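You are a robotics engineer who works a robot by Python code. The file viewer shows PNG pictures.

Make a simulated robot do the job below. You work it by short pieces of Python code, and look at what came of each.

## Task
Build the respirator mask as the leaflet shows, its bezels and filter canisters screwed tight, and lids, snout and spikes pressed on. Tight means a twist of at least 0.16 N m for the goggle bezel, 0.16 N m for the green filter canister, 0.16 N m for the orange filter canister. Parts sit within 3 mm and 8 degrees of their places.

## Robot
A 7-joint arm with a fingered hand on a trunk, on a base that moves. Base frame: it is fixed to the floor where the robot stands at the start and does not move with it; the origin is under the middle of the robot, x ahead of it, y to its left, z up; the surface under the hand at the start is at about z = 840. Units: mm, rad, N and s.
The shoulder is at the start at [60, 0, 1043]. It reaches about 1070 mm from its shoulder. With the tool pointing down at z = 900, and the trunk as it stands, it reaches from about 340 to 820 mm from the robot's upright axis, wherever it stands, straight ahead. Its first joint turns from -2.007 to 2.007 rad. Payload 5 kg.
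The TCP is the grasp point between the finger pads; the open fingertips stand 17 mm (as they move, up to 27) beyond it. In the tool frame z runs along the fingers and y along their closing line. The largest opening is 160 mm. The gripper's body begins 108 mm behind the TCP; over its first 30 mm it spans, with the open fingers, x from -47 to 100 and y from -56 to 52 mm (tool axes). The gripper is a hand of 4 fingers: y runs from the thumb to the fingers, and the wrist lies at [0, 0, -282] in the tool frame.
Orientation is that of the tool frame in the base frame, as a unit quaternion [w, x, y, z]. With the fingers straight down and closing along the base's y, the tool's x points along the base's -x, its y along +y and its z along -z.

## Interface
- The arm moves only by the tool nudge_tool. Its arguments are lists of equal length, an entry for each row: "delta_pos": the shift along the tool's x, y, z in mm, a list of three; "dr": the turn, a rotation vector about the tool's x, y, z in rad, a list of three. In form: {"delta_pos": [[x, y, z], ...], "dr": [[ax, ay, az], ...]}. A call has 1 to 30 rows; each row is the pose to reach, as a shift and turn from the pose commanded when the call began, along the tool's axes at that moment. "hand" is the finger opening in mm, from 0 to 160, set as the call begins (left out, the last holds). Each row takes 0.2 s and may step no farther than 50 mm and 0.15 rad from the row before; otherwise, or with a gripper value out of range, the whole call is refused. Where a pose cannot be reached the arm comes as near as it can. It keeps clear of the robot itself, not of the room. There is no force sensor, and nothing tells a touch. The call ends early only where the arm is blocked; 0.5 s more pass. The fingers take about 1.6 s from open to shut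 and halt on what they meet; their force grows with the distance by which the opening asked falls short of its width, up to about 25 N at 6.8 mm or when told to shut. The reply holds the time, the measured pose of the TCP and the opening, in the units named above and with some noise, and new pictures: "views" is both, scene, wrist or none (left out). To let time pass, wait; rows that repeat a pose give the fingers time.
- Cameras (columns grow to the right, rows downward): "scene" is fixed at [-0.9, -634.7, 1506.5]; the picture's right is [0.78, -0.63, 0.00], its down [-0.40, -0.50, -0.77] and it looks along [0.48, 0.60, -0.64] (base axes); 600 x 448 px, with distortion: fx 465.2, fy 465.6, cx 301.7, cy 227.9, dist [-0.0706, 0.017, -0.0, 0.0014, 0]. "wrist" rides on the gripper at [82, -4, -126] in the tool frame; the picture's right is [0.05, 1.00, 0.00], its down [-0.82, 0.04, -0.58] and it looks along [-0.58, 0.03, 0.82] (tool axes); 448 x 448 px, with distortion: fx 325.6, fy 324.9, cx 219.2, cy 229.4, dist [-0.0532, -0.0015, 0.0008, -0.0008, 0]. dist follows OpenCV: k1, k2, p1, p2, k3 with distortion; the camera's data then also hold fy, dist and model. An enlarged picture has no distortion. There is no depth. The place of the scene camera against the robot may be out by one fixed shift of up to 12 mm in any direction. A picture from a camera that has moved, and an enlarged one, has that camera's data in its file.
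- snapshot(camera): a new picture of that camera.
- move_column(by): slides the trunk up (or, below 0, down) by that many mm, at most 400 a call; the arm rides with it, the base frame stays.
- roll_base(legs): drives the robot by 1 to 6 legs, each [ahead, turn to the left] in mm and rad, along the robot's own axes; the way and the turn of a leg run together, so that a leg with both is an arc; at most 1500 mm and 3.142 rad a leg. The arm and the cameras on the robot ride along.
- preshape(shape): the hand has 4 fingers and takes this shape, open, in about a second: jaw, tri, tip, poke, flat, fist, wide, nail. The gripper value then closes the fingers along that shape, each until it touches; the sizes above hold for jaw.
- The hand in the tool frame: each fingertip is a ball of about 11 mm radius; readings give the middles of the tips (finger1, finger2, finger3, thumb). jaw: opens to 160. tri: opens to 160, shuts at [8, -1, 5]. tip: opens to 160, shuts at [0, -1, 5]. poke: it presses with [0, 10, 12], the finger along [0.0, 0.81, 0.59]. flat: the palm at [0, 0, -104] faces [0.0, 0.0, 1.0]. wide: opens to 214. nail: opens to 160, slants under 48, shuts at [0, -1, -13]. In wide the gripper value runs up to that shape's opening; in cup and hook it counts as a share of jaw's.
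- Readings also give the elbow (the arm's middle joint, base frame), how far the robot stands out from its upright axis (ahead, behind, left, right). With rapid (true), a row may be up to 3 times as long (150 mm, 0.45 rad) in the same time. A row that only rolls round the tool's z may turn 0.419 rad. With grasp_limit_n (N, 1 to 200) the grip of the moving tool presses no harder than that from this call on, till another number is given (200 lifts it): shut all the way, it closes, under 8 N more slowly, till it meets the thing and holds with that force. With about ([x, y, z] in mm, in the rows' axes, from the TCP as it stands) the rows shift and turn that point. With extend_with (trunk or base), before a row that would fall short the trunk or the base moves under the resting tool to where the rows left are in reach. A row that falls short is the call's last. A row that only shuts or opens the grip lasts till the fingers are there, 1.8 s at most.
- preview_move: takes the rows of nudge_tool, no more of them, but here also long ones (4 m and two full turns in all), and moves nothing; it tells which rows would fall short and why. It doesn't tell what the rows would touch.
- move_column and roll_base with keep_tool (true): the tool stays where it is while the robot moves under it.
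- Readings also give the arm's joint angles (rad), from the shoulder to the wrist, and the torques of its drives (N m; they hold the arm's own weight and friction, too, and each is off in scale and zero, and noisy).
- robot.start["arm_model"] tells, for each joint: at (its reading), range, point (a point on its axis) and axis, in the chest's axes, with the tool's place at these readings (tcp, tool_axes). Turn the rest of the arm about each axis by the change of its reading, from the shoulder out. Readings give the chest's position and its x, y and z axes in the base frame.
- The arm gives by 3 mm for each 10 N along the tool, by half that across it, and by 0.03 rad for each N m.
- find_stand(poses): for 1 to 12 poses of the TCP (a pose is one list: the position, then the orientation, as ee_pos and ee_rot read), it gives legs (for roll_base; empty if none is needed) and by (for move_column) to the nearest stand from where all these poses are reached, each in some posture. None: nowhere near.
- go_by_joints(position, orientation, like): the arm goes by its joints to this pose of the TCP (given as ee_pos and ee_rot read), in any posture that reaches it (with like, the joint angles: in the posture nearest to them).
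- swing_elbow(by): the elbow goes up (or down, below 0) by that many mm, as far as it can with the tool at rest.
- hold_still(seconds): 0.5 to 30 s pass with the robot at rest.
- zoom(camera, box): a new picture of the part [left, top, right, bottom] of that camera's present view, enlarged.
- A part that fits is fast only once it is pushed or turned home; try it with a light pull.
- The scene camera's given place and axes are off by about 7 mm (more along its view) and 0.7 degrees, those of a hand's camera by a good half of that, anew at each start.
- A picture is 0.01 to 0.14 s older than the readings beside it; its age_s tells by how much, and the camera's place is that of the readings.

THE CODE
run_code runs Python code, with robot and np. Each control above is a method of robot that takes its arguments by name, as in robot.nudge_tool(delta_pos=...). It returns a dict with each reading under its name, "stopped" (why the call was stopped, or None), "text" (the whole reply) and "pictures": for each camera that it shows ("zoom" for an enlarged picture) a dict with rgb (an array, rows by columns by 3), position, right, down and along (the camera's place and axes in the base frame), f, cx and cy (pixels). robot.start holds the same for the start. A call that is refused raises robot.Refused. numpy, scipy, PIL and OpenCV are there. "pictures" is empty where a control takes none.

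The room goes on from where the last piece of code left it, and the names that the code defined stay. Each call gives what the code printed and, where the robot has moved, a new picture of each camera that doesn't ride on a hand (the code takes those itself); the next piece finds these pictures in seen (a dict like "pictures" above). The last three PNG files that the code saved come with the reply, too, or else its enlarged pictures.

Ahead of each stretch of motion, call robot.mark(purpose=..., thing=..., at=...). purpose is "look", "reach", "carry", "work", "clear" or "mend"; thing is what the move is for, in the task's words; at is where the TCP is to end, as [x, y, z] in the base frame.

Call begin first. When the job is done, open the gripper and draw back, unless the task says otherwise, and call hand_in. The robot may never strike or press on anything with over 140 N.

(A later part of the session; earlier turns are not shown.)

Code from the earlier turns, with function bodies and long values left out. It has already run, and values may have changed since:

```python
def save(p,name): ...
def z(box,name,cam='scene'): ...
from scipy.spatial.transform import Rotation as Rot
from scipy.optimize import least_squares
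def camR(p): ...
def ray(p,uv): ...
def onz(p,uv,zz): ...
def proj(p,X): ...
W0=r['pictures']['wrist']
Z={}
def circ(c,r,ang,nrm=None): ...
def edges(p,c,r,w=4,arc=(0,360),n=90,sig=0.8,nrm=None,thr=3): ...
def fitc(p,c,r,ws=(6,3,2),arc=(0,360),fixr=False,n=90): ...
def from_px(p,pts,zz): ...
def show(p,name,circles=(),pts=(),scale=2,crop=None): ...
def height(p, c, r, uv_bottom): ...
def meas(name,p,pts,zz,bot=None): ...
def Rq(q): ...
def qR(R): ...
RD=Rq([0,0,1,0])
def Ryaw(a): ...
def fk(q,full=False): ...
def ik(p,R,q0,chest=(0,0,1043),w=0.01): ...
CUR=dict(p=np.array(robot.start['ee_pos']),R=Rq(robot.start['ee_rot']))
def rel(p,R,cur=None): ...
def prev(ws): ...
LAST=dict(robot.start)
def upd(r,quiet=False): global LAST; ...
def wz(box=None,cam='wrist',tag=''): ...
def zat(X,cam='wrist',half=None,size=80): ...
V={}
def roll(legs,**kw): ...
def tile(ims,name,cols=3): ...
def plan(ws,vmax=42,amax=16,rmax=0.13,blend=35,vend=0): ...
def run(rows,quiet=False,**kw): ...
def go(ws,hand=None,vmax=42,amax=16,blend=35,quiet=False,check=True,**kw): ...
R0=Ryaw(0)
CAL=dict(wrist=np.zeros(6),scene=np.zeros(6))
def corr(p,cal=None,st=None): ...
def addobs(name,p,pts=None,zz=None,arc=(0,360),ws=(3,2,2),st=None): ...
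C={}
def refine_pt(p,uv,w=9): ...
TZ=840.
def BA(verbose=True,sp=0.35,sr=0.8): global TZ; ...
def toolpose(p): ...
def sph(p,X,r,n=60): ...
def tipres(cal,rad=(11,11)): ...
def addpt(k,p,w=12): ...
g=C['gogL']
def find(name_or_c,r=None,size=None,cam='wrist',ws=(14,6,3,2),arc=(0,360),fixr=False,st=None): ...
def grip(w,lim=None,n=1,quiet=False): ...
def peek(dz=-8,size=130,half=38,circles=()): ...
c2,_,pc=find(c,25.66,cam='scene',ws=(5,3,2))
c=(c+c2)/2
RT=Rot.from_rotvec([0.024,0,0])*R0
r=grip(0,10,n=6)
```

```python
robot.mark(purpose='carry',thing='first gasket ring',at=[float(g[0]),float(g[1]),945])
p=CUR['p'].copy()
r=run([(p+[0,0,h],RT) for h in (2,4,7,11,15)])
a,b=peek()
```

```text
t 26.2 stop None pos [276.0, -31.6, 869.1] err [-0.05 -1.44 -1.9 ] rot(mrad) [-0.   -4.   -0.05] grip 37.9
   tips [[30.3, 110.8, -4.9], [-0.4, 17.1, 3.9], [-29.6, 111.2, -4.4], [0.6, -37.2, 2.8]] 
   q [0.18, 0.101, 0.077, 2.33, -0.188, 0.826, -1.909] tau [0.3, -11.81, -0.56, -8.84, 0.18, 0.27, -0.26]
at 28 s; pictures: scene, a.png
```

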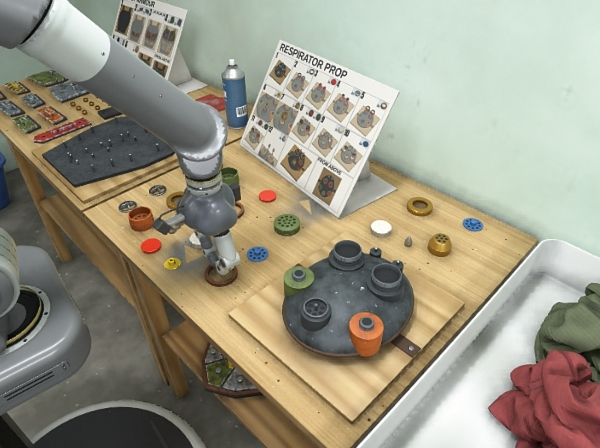

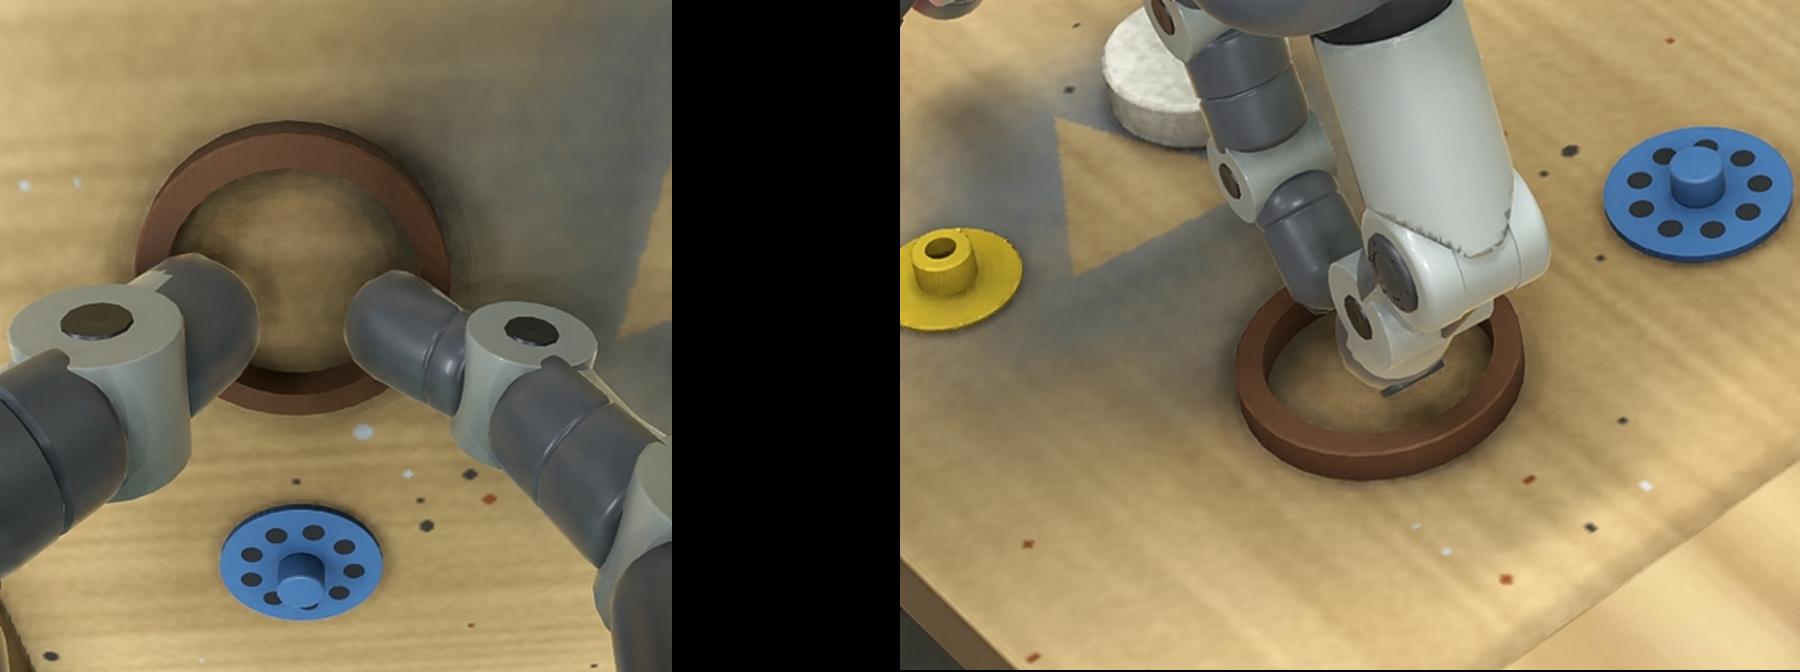

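```python
cr=np.array([276,-42,850.9])
robot.mark(purpose='mend',thing='first gasket ring',at=[276,-70,842])
r=go([(CUR['p']+[0,-15,28],R0)],vmax=20,amax=10)
r=upd(robot.preshape(shape='nail'))
cr,_,pc=find(cr,25.66,ws=(25,12,5,3,2))
cr2,_,pc2=find(cr,25.66,cam='scene',ws=(5,3,2))
ro,rr,_=find(cr,31.9,ws=(3,2,2))
tile([show(pc,None,[(cr,25.66),(ro,rr)],scale=1.5),show(pc2,None,[(cr,25.66),(ro,rr)],scale=1.5)],'a.png',2)
```

```text
t 28.6 stop None pos [276.9, -47.3, 897.8] err [ 0.85 -2.14 -1.2 ] rot(mrad) [ 0. -4.  2.] grip 0.0
   tips [[30.0, 120.3, -10.7], [-0.7, 7.6, 6.6], [-29.6, 118.0, -8.7], [-0.3, -11.8, 4.4]] 
   q [0.19, 0.045, 0.063, 2.302, -0.246, 0.922, -1.941] tau [-0.39, -11.94, -1.15, -10.17, 0.05, 0.26, -0.2]
t 29.5 stop None pos [276.8, -47.0, 897.6] err [ 0.75 -1.84 -1.4 ] rot(mrad) [ 0. -4.  2.] grip 160.1
   tips [[29.4, 121.7, -11.9], [0.0, 81.5, 10.0], [-30.0, 122.1, -12.0], [-0.5, -85.8, 6.8]] 
   q [0.19, 0.045, 0.063, 2.302, -0.248, 0.922, -1.939] tau [-0.5, -11.8, -1.04, -9.75, 0.1, 0.22, -0.11]
found [277.1  -45.48 850.9 ] D 51.48 n 90 res 0.03
found [277.   -43.82 850.9 ] D 51.36 n 77 res 0.04
found [276.83 -45.51 850.9 ] D 63.67 n 90 res 0.04
at 30 s; pictures: scene, a.png
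```

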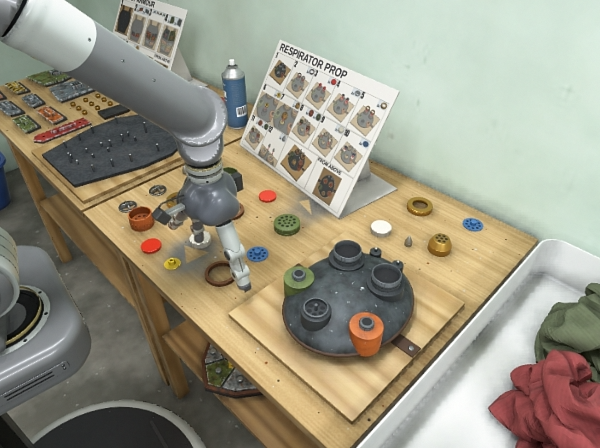

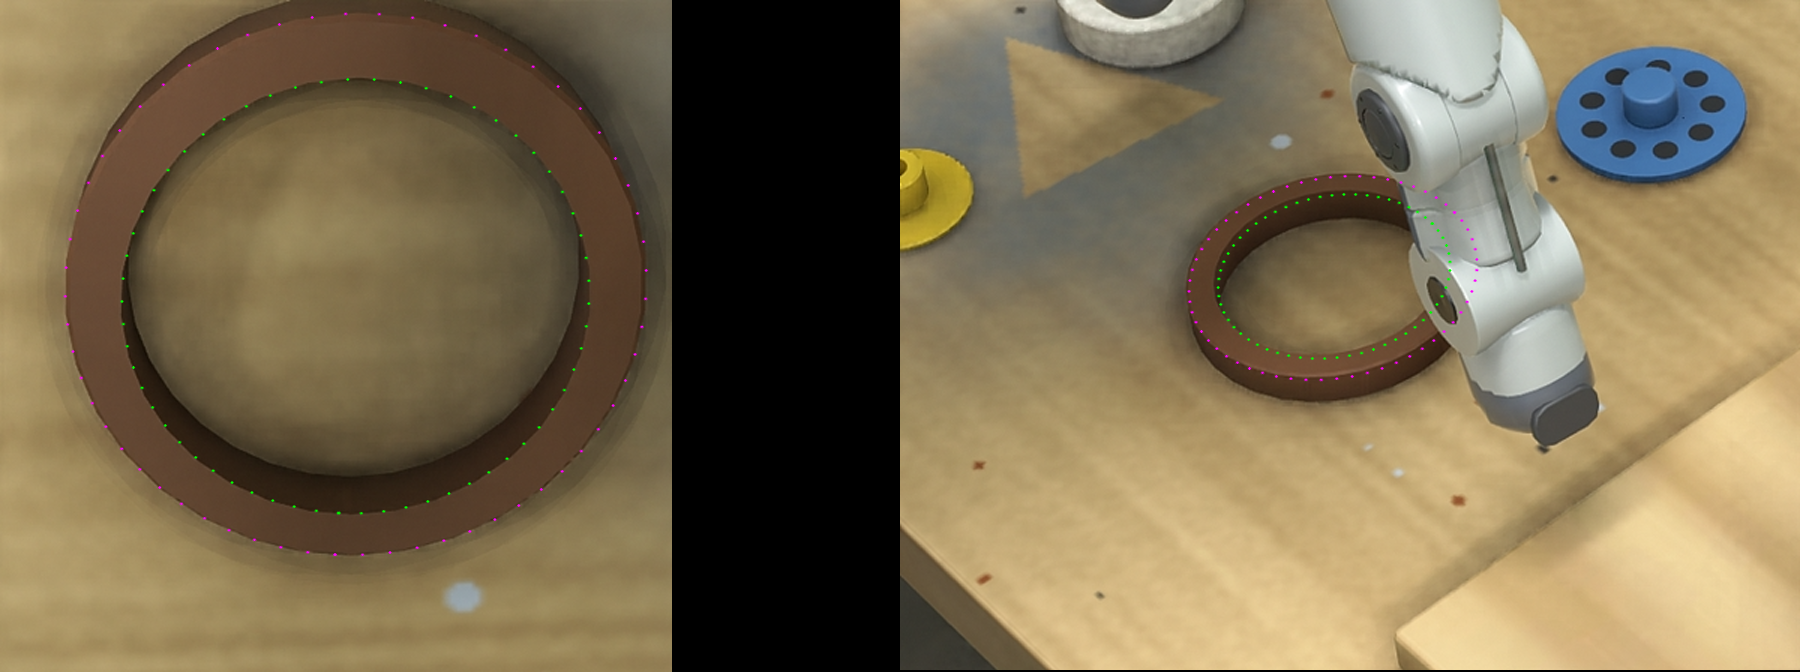

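```python
cr=np.array([277,-44.2,850.9])
tp=np.array([277,-44.2-28.8+1,872])
rows=plan([(tp,R0)],vmax=6,amax=4)
r=run(rows,hand=20,grasp_limit_n=200)
r=upd(robot.hold_still(seconds=0.5))
a,b=peek(0,size=110)
```

```text
t 31.6 stop None pos [276.7, -73.1, 873.0] err [-0.3 -1.1  1. ] rot(mrad) [ 0. -4.  2.] grip 43.0
   tips [[29.3, 120.0, -10.4], [-0.6, 24.0, -12.2], [-29.0, 121.2, -11.2], [-0.3, -38.9, -8.9]] 
   q [0.229, 0.108, 0.031, 2.313, -0.223, 0.836, -1.984] tau [-0.66, -13.42, -0.73, -8.6, -0.01, 0.19, -0.23]
t 32.4 stop None pos [276.7, -73.0, 873.1] err [-0.3 -1.   1.1] rot(mrad) [ 0. -4.  2.] grip 21.6
   tips [[30.6, 119.7, -11.5], [0.5, 19.6, -12.4], [-29.0, 121.2, -11.2], [0.0, -23.8, -13.8]] 
   q [0.229, 0.108, 0.031, 2.313, -0.223, 0.836, -1.983] tau [-0.09, -12.74, -0.4, -9.31, 0.26, 0.31, -0.13]
at 32 s; pictures: scene, a.png
```

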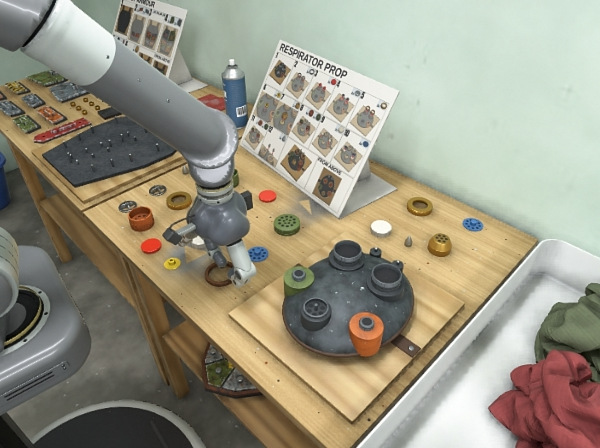

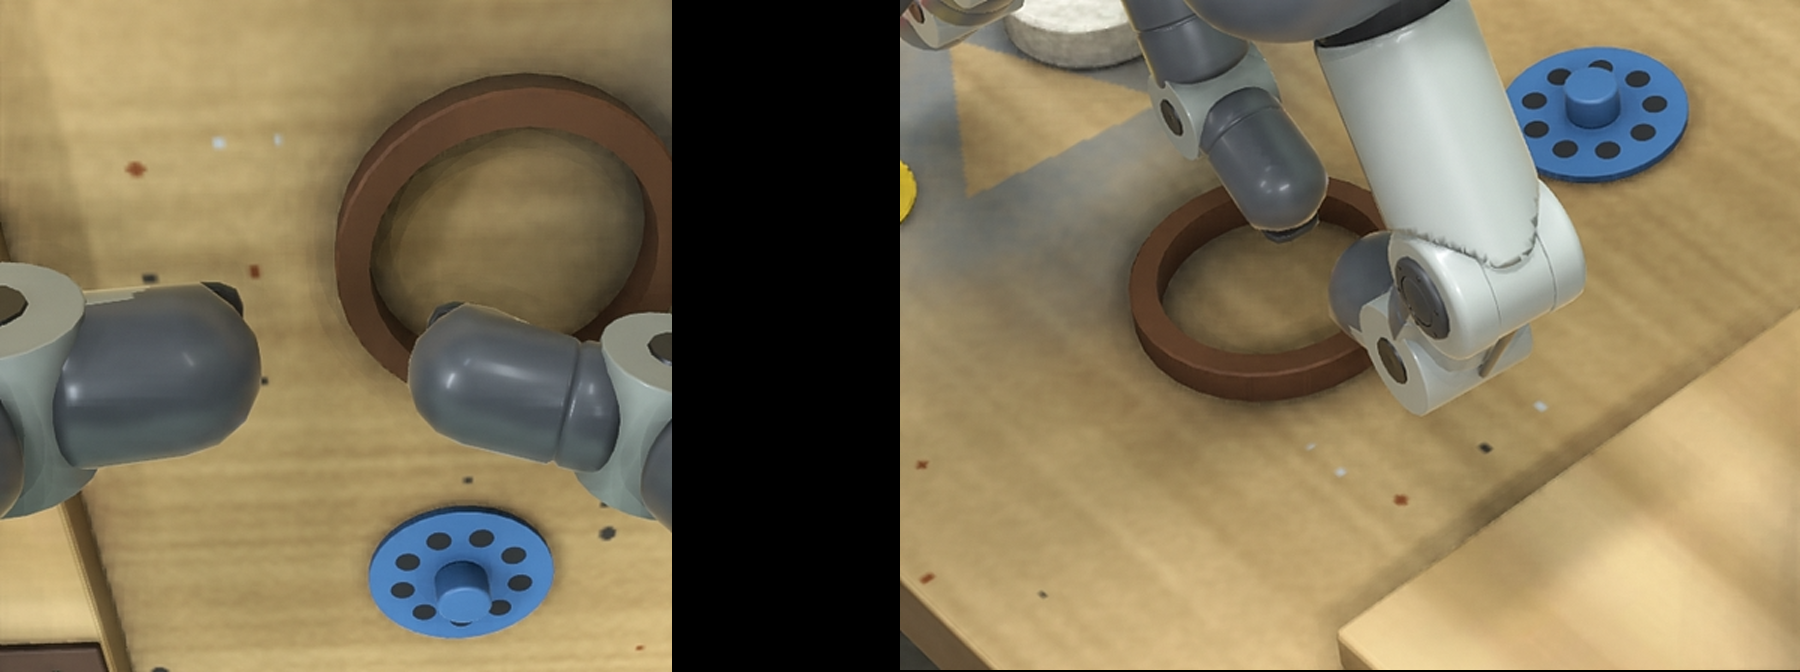

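```python
ee,eR=toolpose(wz()); ee=CUR['p']+[0,-0.7,0.3]
T=[ee+eR.apply(t) for t in LAST['fingertips']]
a1=corr(zat(T[1],half=38)); a2=corr(zat(T[3],half=38)); b1=corr(zat(T[1],'scene',half=38))
tile([show(a1,None,[sph(a1,T[1],11)],[T[1]],scale=2),show(a2,None,[sph(a2,T[3],11)],[T[3]],scale=2)],'a.png',2)
show(b1,'b.png',[sph(b1,T[1],11),sph(b1,T[3],11)],[T[1],T[3]],scale=4,crop=(180,130,480,350))
b2=corr(zat((T[0]+T[2])/2,'scene',half=38)); show(b2,'c.png',[sph(b2,T[0],11),sph(b2,T[2],11)],scale=2)
print(T)
```

```text
[array([246.13,  46.95, 883.63]), array([276.41, -53.1 , 884.69]), array([305.73,  48.56, 883.58]), array([276.99, -96.5 , 886.11])]
at 32 s; pictures: a.png, b.png, c.png
```

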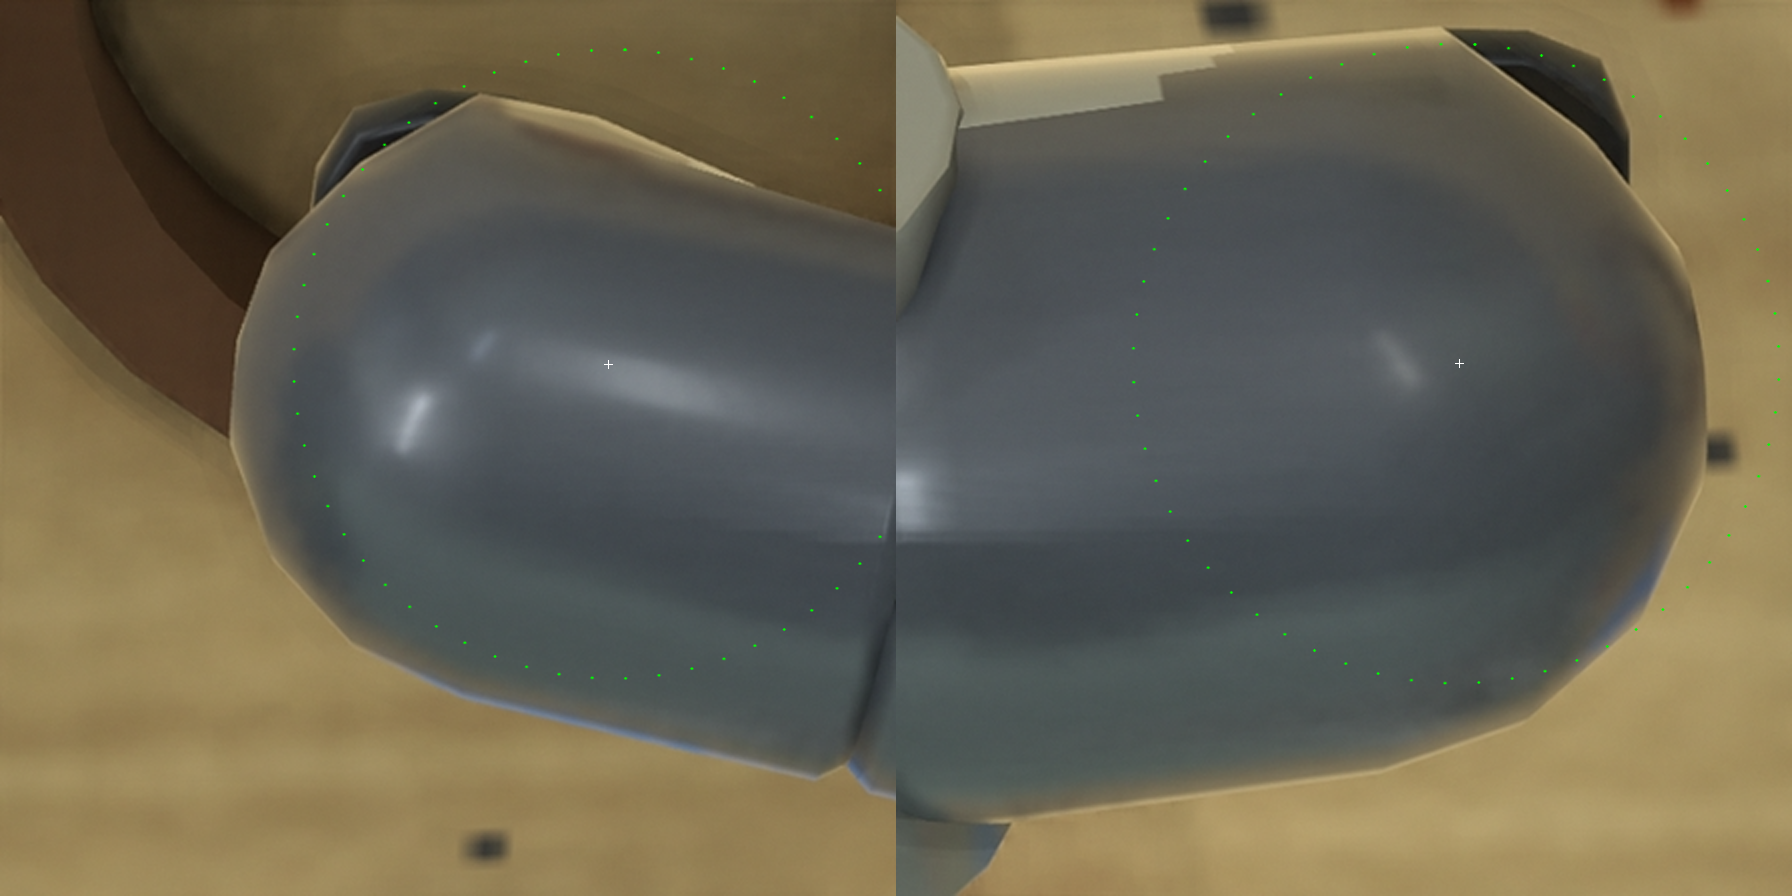

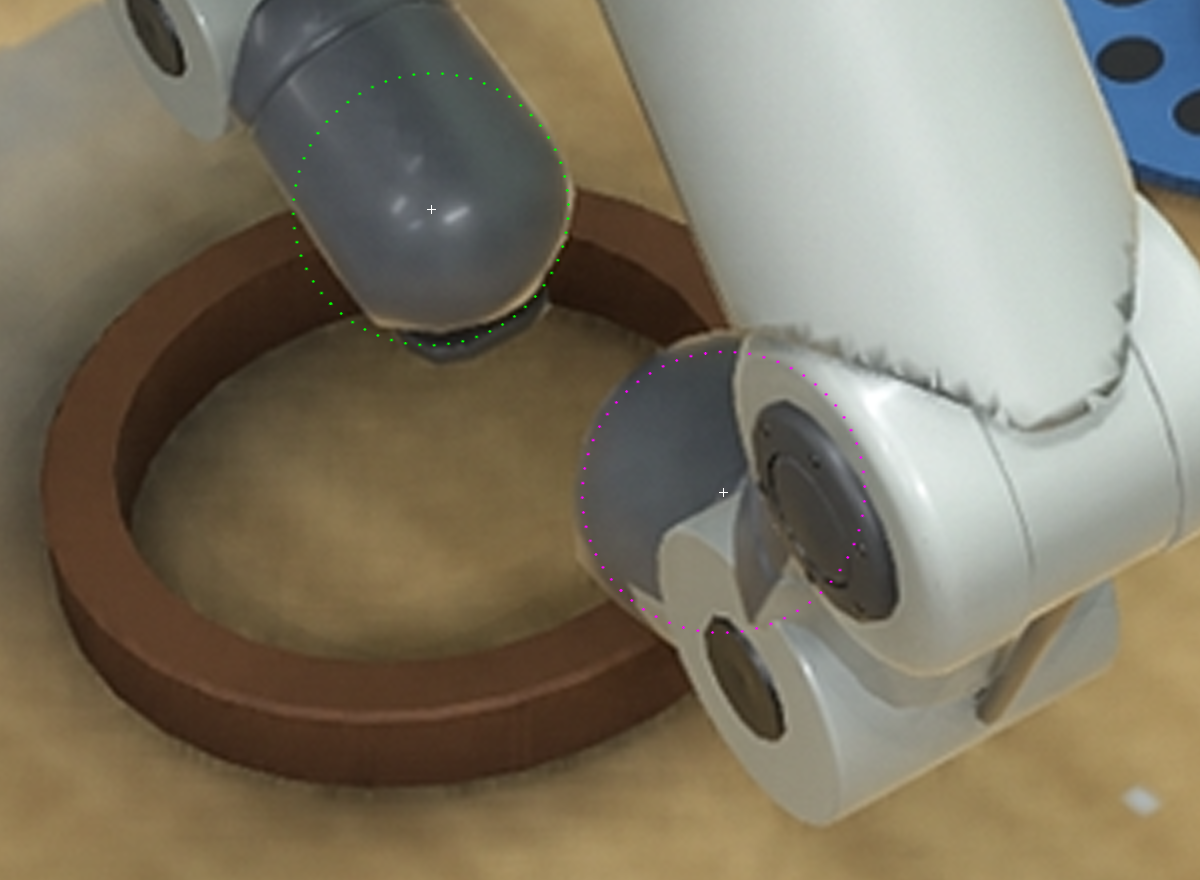

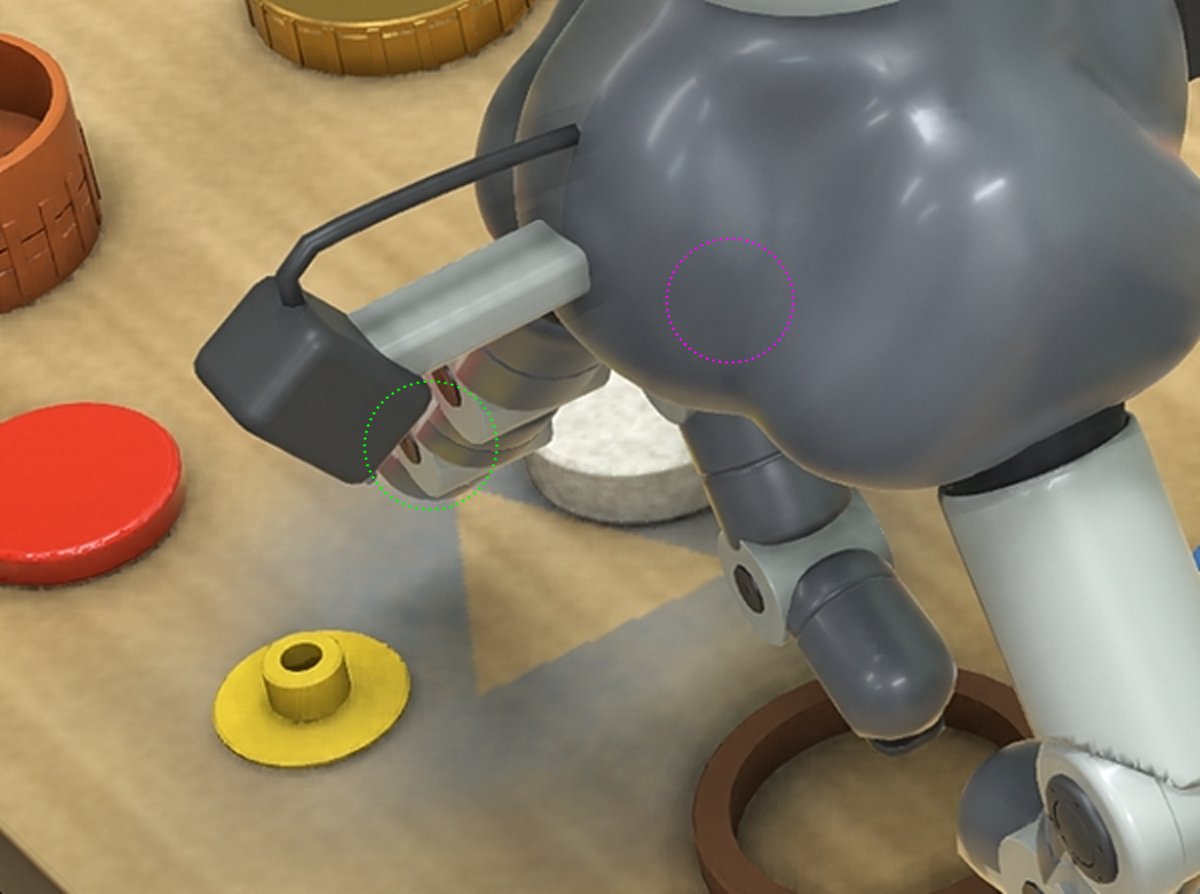

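```python
print('board corner',onz(b,((1340-900)/1.5,633/1.5),855), onz(b,((1345-900)/1.5,668/1.5),842))
# better tool pose for wrist pictures: from the camera's own reading
ds=[]
for s in V:
    p=V[s]['full']; _,eR=toolpose(p); ds.append(eR.inv().apply(p['position']-p['ee']))
print(np.mean(ds,0),np.std(ds,0))
CAMOFF=np.array([82,-3.7,-125.7])
def toolpose(p):
    R=camR(p).T@camR(W0)@RD.as_matrix(); u,_,vt=np.linalg.svd(R); R=Rot.from_matrix(u@vt)
    pos=p.get('pos0',p['position'])
    return np.array(pos)-R.apply(CAMOFF),R
EXTRA=[lambda cal,cc,pp,st,tz: tipres(cal)/2.0, lambda cal,cc,pp,st,tz:[(tz-840.2)/0.2]]
BA(False,sp=0.7)
for k in C: print(k,C[k][:3],'D %.2f  h %.2f'%(2*C[k][3],C[k][2]-TZ))
def meas2(name,p,pts,h,bot=None):
    pc=corr(p); c,r=from_px(pc,pts,TZ+h); c,r,e,m=fitc(pc,c,r,ws=(3,2,2))
    hh=height(pc,c,r,bot) if bot else 0
    print(name,c,'D=%.1f'%(2*r),'n',len(e),'res %.2f'%m,'h %.1f'%hh); return np.r_[c,r]
PT={}
PT['padA']=meas2('padA',Z['b'],[(330,143),(394,177),(457,128),(394,94)],12,(394,200))
PT['lensA']=meas2('lensA',Z['f'],[(157,335),(218,365),(280,318),(222,288)],7,(220,381))
PT['valve']=meas2('valve',Z['b'],[(201,270),(222,282),(242,266),(222,255)],10,(223,300))
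PT['retB']=meas2('retB',Z['a'],[(265,98),(318,122),(370,88),(318,62)],3.5,(318,127))
PT['retA']=meas2('retA',Z['f'],[(22,102),(77,128),(133,90),(77,64)],3.5,(70,134))
PT['bezA']=meas2('bezA',Z['a'],[(398,147),(443,169),(488,137),(443,117)],13.4)
PT['canO']=meas2('canO',Z['a'],[(139,238),(210,273),(282,220),(210,188)],32,(225,337))
PT['lidO']=meas2('lidO',Z['c'],[(154,106),(221,139),(288,98),(221,68)],16,(225,167))
PT['canG']=meas2('canG',Z['c'],[(253,171),(316,203),(379,165),(316,134)],32,(321,265))
PT['lidG']=meas2('lidG',Z['e'],[(293,165),(371,213),(450,165),(371,113)],16,(371,244))
PT['ringB']=meas2('ringB',Z['c'],[(267,390),(333,424),(398,378),(333,343)],9)
PT['padB']=meas2('padB',Z['d'],[(52,215),(114,258),(176,222),(114,181)],12,(114,282))
Z['g']=z([215,160,315,235],'a.png'); Z['g']=dict(Z['g'],cam='scene')
```

```text
board corner [ 232.02 -145.23  855.  ] [ 232.63 -143.65  842.  ]
[  81.04   -3.02 -124.74] [0.77 0.63 0.6 ]
wrist [ 0.5  -2.44 -4.27 -2.88  2.66  6.92] [1.47 2.29 2.04 0.62 0.73 0.91] 
scene [-3.38 -0.07  2.91  5.19 10.85  0.61] 
table 840.23 +- 0.20 cost 21.27850745213202
ringA_i [281.44 -22.92 849.24] D 51.35  h 9.00
blueA [366.21 -38.63 843.11] D 44.63  h 2.88
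grn [ 348.6  -198.56  914.26] D 53.16  h 74.03
grn_h [ 348.68 -198.41  923.8 ] D 15.93  h 83.56
bezB_i [ 746.84 -146.78  853.68] D 35.83  h 13.44
blueB [ 793.87 -261.84  843.41] D 44.72  h 3.18
gogL [ 441.88 -220.23  942.01] D 49.21  h 101.78
gogR [ 451.27 -305.72  942.1 ] D 49.03  h 101.87
padA [294.63  70.61 852.23] D=44.7 n 90 res 0.10 h 11.8
lensA [203.55 120.97 847.23] D=42.4 n 85 res 0.13 h 7.2
valve [215.38  47.79 850.23] D=14.1 n 71 res 0.06 h 8.0
retB [304.59 303.82 843.73] D=42.8 n 83 res 0.06 h 3.5
retA [220.13 288.45 843.73] D=42.8 n 81 res 0.08 h 2.7
bezA [323.32 225.37 853.63] D=35.8 n 88 res 0.05 h 0.0
canO [220.78 204.49 872.23] D=51.9 n 79 res 0.06 h 31.2
lidO [464.3  313.3  856.23] D=57.8 n 89 res 0.07 h 15.5
canG [457.44 219.87 872.23] D=51.9 n 78 res 0.07 h 31.2
lidG [466.54  -8.02 856.23] D=57.7 n 88 res 0.04 h 15.3
ringB [398.64 118.03 849.23] D=51.3 n 90 res 0.04 h 0.0
padB [ 618.87 -145.62  852.23] D=44.8 n 89 res 0.10 h 11.4
at 32 s; pictures: a.png
```

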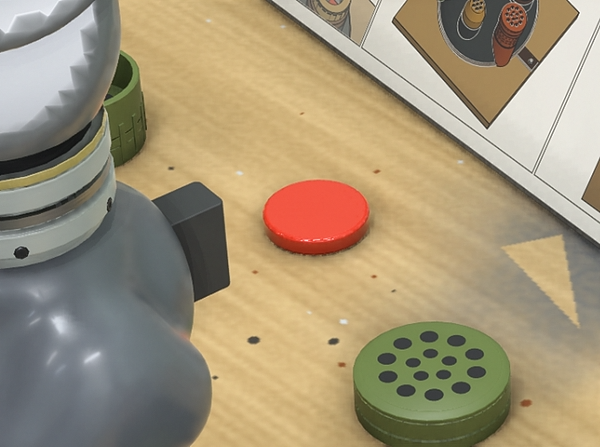

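```python
PT['lensB']=meas2('lensB',Z['g'],[(263,213),(316,241),(369,211),(316,180)],7.2,(316,254))
def Rt(yaw,tilt=0.0,pitch=0.0): return Rot.from_euler('z',yaw,degrees=True)*Rot.from_rotvec([tilt,pitch,0])*RD
def yhat(yaw): a=np.radians(yaw); return np.array([-np.sin(a),np.cos(a),0])
def xhat(yaw): a=np.radians(yaw); return np.array([np.cos(a),np.sin(a),0])
cr=np.array([277.2,-42.7,TZ+9])
R1=Rt(-45,0.02)
tp=cr-(28.8-1.5)*yhat(-45); tp[2]=858
r=go([(tp,R1)],vmax=30,amax=15)
V[8]=dict(full=wz())
c1,_,pc=find(cr,25.67,size=90,ws=(10,5,3,2))
a,b=peek(-5,size=110,circles=[(c1,25.67)])
pb=zat(C['blueA'][:3],size=70); V[8]['blueA']=pb
show(corr(V[8]['full']),'b.png',[(C[k][:3],C[k][3]) for k in C])
```

```text
lensB [498.61 110.16 847.43] D=42.5 n 88 res 0.11 h 6.0
t 34.5 stop None pos [258.5, -64.3, 857.6] err [ 0.6 -2.3 -0.4] rot(mrad) [ 1.29 -0.9  -1.26] grip 20.7
   tips [[30.4, 123.0, -13.5], [-0.4, 21.2, -12.0], [-29.6, 122.8, -12.6], [0.0, -22.8, -13.4]] 
   q [0.171, 0.089, -0.024, 2.388, -0.164, 0.757, -1.201] tau [-0.28, -12.74, -0.27, -8.73, 0.2, 0.19, -0.17]
found [275.61 -41.36 849.23] D 51.55 n 62 res 0.03
at 35 s; pictures: scene, a.png, b.png
```

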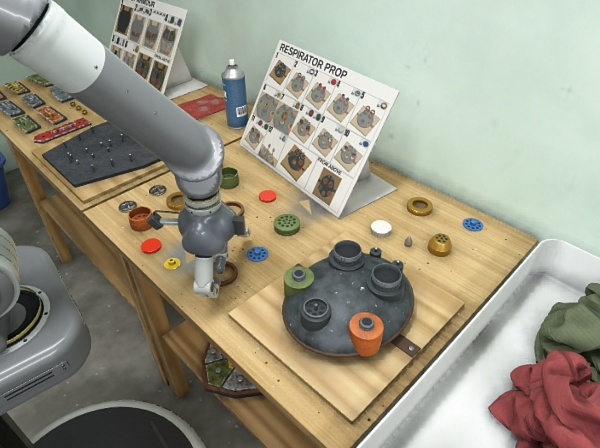

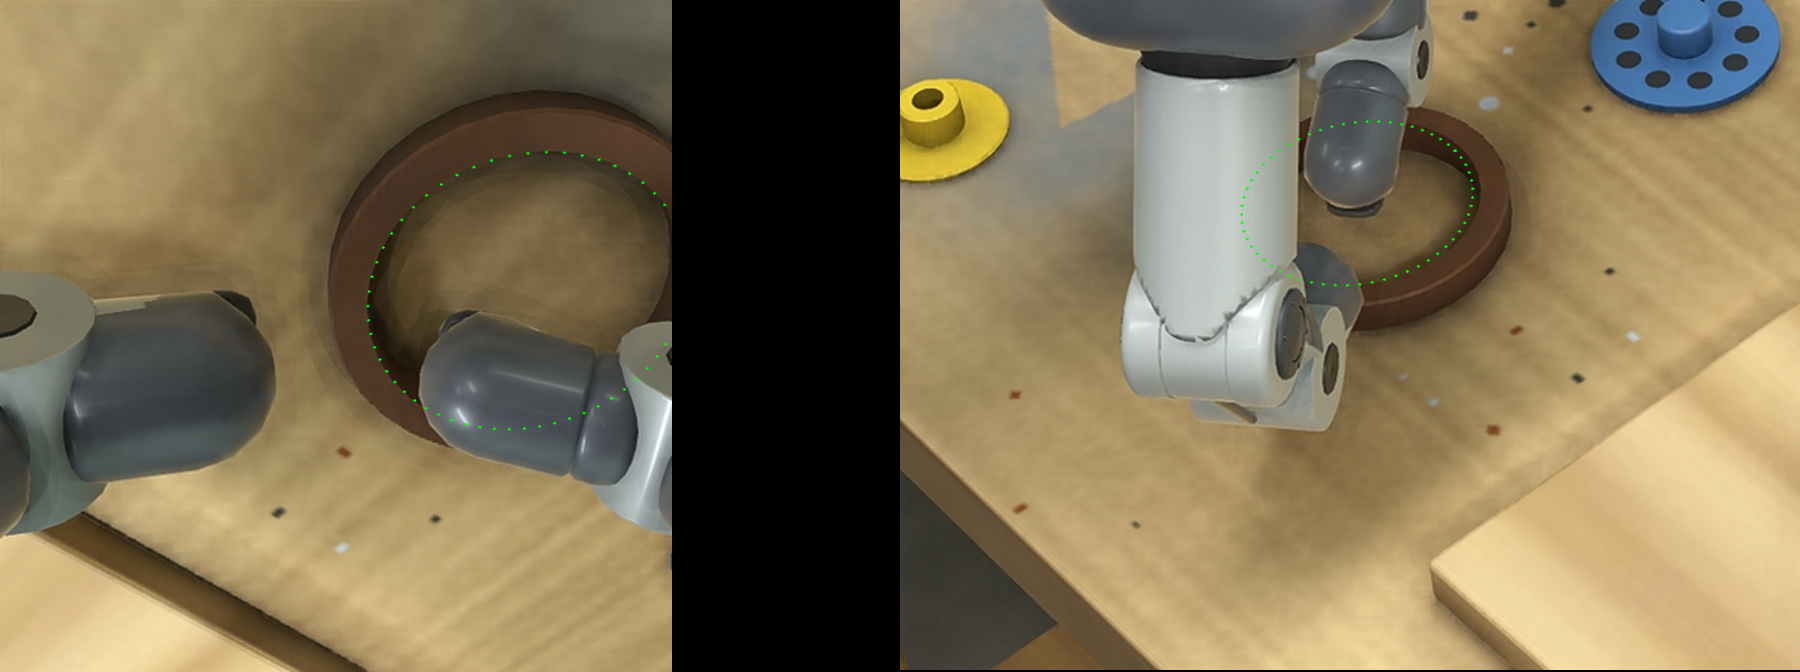

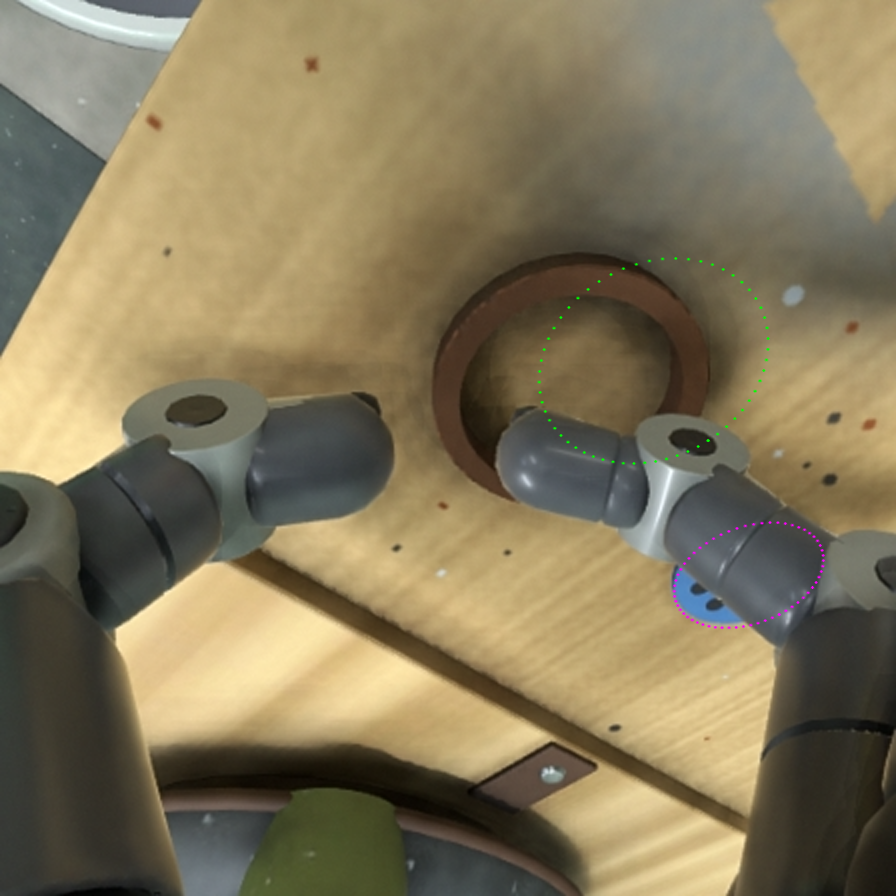

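```python
def corr(p,cal=None,st=None):
    cal=cal or CAL; cam=p.get('cam','scene'); x=cal[cam]
    R=camR(p).T; u,_,vt=np.linalg.svd(R); R=u@vt
    pos=np.array(p['position'])+R@x[3:]; R=R@Rot.from_rotvec(x[:3]/1000).as_matrix()
    if st is not None and cam=='wrist':
        D=Rot.from_rotvec(st[:3]/1000).as_matrix(); R=D@R; pos=p['ee']+D@(pos-p['ee'])+st[3:]
    q=dict(p); q['position']=pos; q['right'],q['down'],q['along']=R.T; q['raw']=p; return q
def tcp_of(pc): return toolpose(pc['raw'])
ee,eR=tcp_of(pc); print(ee-CUR['p'], eR.inv().apply(c1-ee))
d=(c1-27.3*yhat(-45))-ee; d[2]=0
tp=CUR['p']+d; tp[2]=843.4; print(d)
r=go([(tp,R1)],vmax=7,amax=4)
r=grip(0,5,n=5)
a,b=peek(-5,size=110)
```

```text
Traceback (most recent call last):
  File "code39", line 9, in <module>
    ee,eR=tcp_of(pc); print(ee-CUR['p'], eR.inv().apply(c1-ee))
          ~~~~~~^^^^
  File "code39", line 8, in tcp_of
    def tcp_of(pc): return toolpose(pc['raw'])
                                    ~~^^^^^^^
KeyError: 'raw'
at 35 s; pictures: none, as the robot has not moved
```

```python
c1,_,pc=find(cr,25.67,size=90,ws=(10,5,3,2))
ee,eR=tcp_of(pc); print(ee-CUR['p'], eR.inv().apply(c1-ee))
d=(c1-27.3*yhat(-45))-ee; d[2]=0
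tp=CUR['p']+d; tp[2]=843.4; print(d)
r=go([(tp,R1)],vmax=7,amax=4)
r=grip(0,5,n=5)
a,b=peek(-5,size=110)
```

```text
found [275.64 -41.4  849.23] D 51.53 n 55 res 0.04
[-0.63 -0.35 -0.88] [ 1.91 27.63  8.49]
[-0.93  1.65  0.  ]
t 35.6 stop None pos [256.1, -61.1, 842.0] err [-0.87 -0.75 -1.4 ] rot(mrad) [ 0.19  1.72 -0.48] grip 20.7
   tips [[30.4, 123.0, -13.5], [-0.4, 21.2, -12.0], [-29.6, 122.8, -12.6], [0.0, -22.8, -13.4]] 
   q [0.169, 0.124, -0.023, 2.403, -0.147, 0.702, -1.185] tau [-0.03, -13.14, -1.03, -8.05, 0.24, 0.06, -0.2]
t 38.1 stop None pos [256.8, -61.3, 842.3] err [-0.17 -0.95 -1.1 ] rot(mrad) [ 2.36 -3.51 -0.5 ] grip 0.3
   tips [[29.8, 109.6, -4.2], [-0.4, 9.0, -12.0], [-30.0, 113.3, -4.4], [0.3, -13.8, -14.1]] 
   q [0.173, 0.12, -0.023, 2.405, -0.14, 0.7, -1.192] tau [0.79, -11.73, -1.28, -6.96, 0.02, 0.16, -0.29]
at 38 s; pictures: scene, a.png
```

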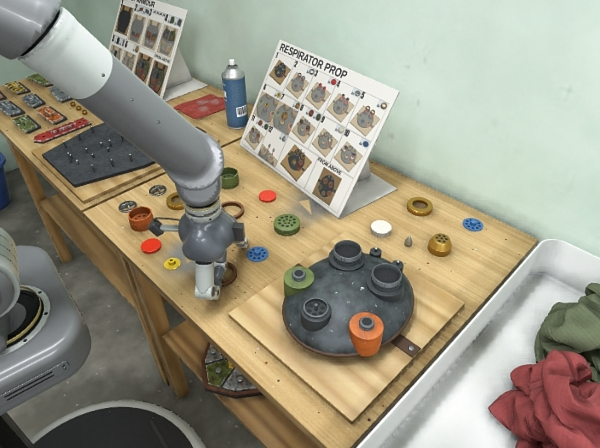

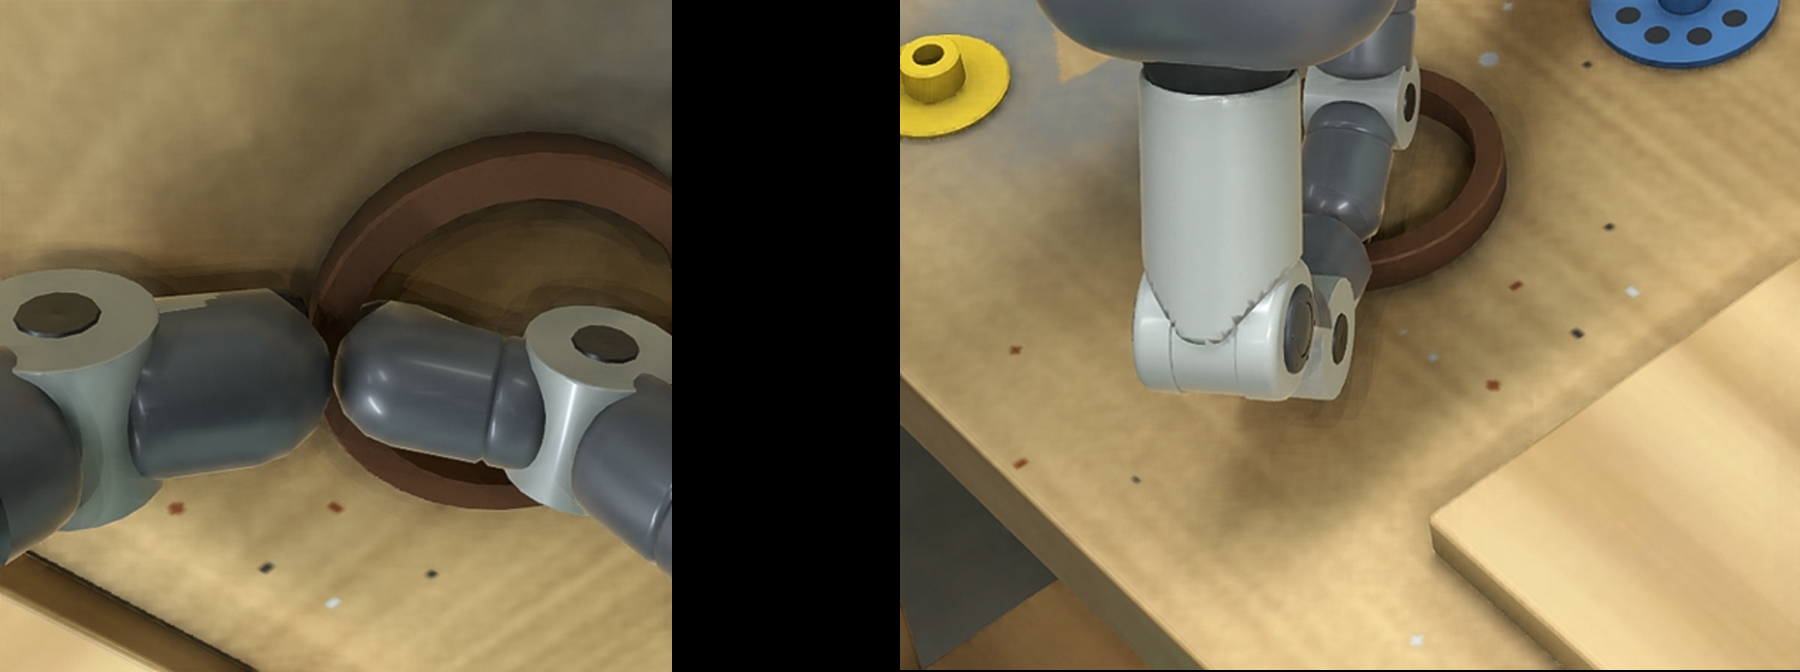

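```python
robot.mark(purpose='carry',thing='first gasket ring',at=[421,-240,940])
p=CUR['p'].copy()
r=run([(p+[0,0,h],R1) for h in (4,10,18)])
a,b=peek(-5,size=110)
```

```text
t 39.2 stop None pos [255.8, -62.0, 860.6] err [-1.17 -1.65 -0.8 ] rot(mrad) [ 1.27 -0.9  -0.49] grip 0.0
   tips [[30.2, 108.7, -2.8], [-0.4, 8.4, -10.6], [-29.7, 114.5, -5.5], [0.3, -13.8, -14.1]] 
   q [0.168, 0.082, -0.023, 2.391, -0.168, 0.763, -1.197] tau [-0.62, -11.53, -0.78, -8.99, 0.05, 0.27, -0.09]
at 39 s; pictures: scene, a.png
```

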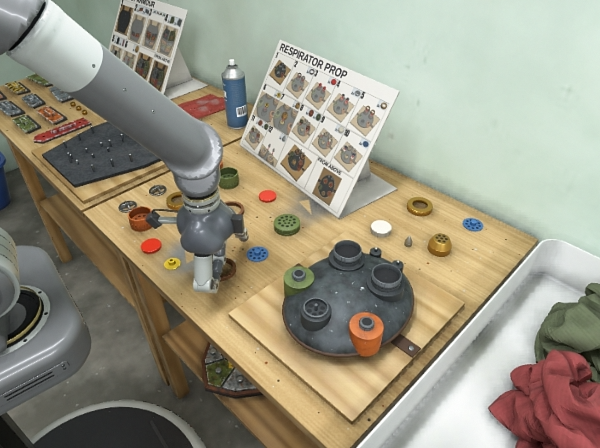

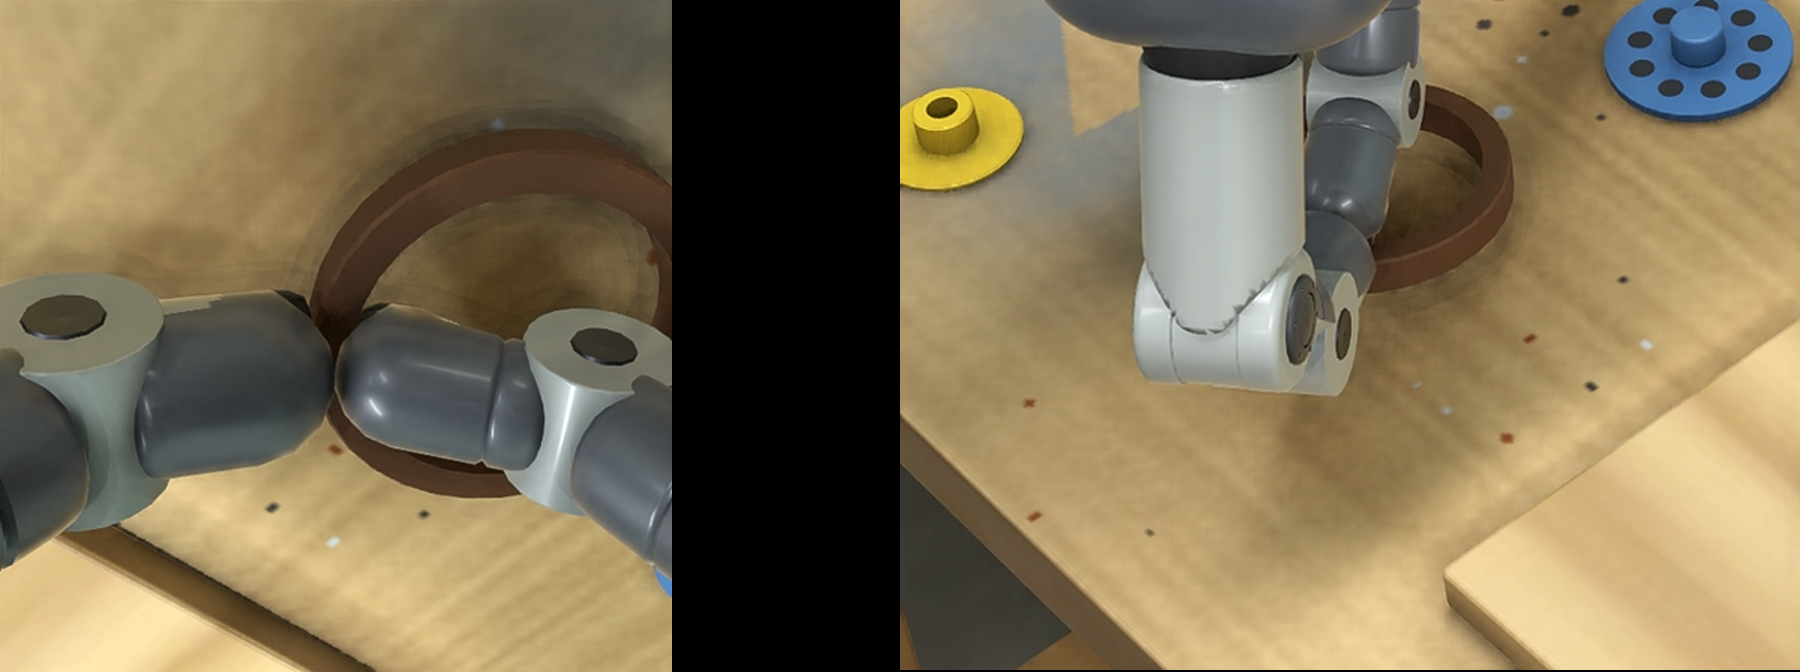

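```python
def nvec(t): return Rot.from_rotvec([t[0],t[1],0]).apply([0,0,1.])
def planehit(pc,uv,c,n):
    d=ray(pc,uv); o=pc['position']; return o+d*((c-o)@n/(d@n))[:,None]
def fitpose(views,c,t=(0,0),ws=(10,5,3,2),tprior=None,zprior=None,verbose=True,thr=3):
    """views: [(pc,[(r,dz,(a0,a1)),...])]; c: centre on the axis, t: tilt about x,y"""
    x=np.r_[c,t].astype(float)
    for w in ws:
        E=[]
        for pc,cs in views:
            for (rr,dz,arc) in cs:
                n=nvec(x[3:]); e=edges(pc,x[:3]+dz*n,rr,w,arc,max(12,int((arc[1]-arc[0])/4)),nrm=n,thr=thr)
                if len(e): E.append((pc,rr,dz,e))
        def f(x,raw=False):
            n=nvec(x[3:]); out=[]
            for pc,rr,dz,e in E:
                cc=x[:3]+dz*n; P=planehit(pc,e,cc,n); out.append(np.linalg.norm(P-cc,axis=1)-rr)
            if raw: return out
            if tprior is not None: out.append((x[3:]-tprior[0])/tprior[1]*0.1)
            if zprior is not None: out.append([(x[2]-zprior[0])/zprior[1]*0.1])
            return np.concatenate(out)
        x=least_squares(f,x,loss='cauchy',f_scale=0.1+0.04*w,x_scale=[1,1,1,.03,.03]).x
    if verbose: print('pose',x[:3],'tilt deg',np.degrees(x[3:]),'inliers',[(int((np.abs(o)<0.25).sum()),len(o)) for o in f(x,True)])
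    return x[:3],x[3:]
def pose_px(pc,pts,rr,c0,t0=(0,0)):
    def f(x):
        n=nvec(x[3:]); out=[]
        for P_,r_ in zip(pts,rr):
            P=planehit(pc,np.array(P_,float),x[:3],n); out.append(np.linalg.norm(P-x[:3],axis=1)-r_)
        return np.r_[np.concatenate(out),(x[3:]-t0)*0.5]
    x=least_squares(f,np.r_[c0,t0]).x; return x[:3],x[3:]
def cs(c,t,lst): n=nvec(t); return [(c+dz*n,rr,n) for rr,dz in lst]
pw=corr(zat(CUR['p']+27*yhat(-45),size=85))
c0,t0=pose_px(a,[np.array([(372,288),(430,222),(545,192),(640,215),(490,473),(420,458)])/1.5,np.array([(322,290),(400,200),(545,148),(650,165),(470,497),(350,440)])/1.5],[25.67,31.85],CUR['p']+27*yhat(-45)+[0,0,4])
print(c0,np.degrees(t0))
RING=[(25.67,0),(31.85,0)]
c2,t2=fitpose([(pw,[(25.67,0,(0,360)),(31.85,0,(0,360))])],c0,t0,ws=(6,3,2))
ee,eR=tcp_of(pw); print('in tool',eR.inv().apply(c2-ee),eR.inv().apply(nvec(t2)))
tile([show(pw,None,cs(c2,t2,RING),scale=2),show(b,None,cs(c2,t2,RING),scale=2,crop=(150,0,600,447))],'a.png',2)
```

```text
[272.78 -41.59 865.98] [1.4  1.79]
pose [271.92 -41.29 867.46] tilt deg [0.45 4.09] inliers [(34, 48), (47, 56)]
in tool [ 3.56 25.21 -8.58] [-0.06  0.06 -1.  ]
at 39 s; pictures: a.png
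```

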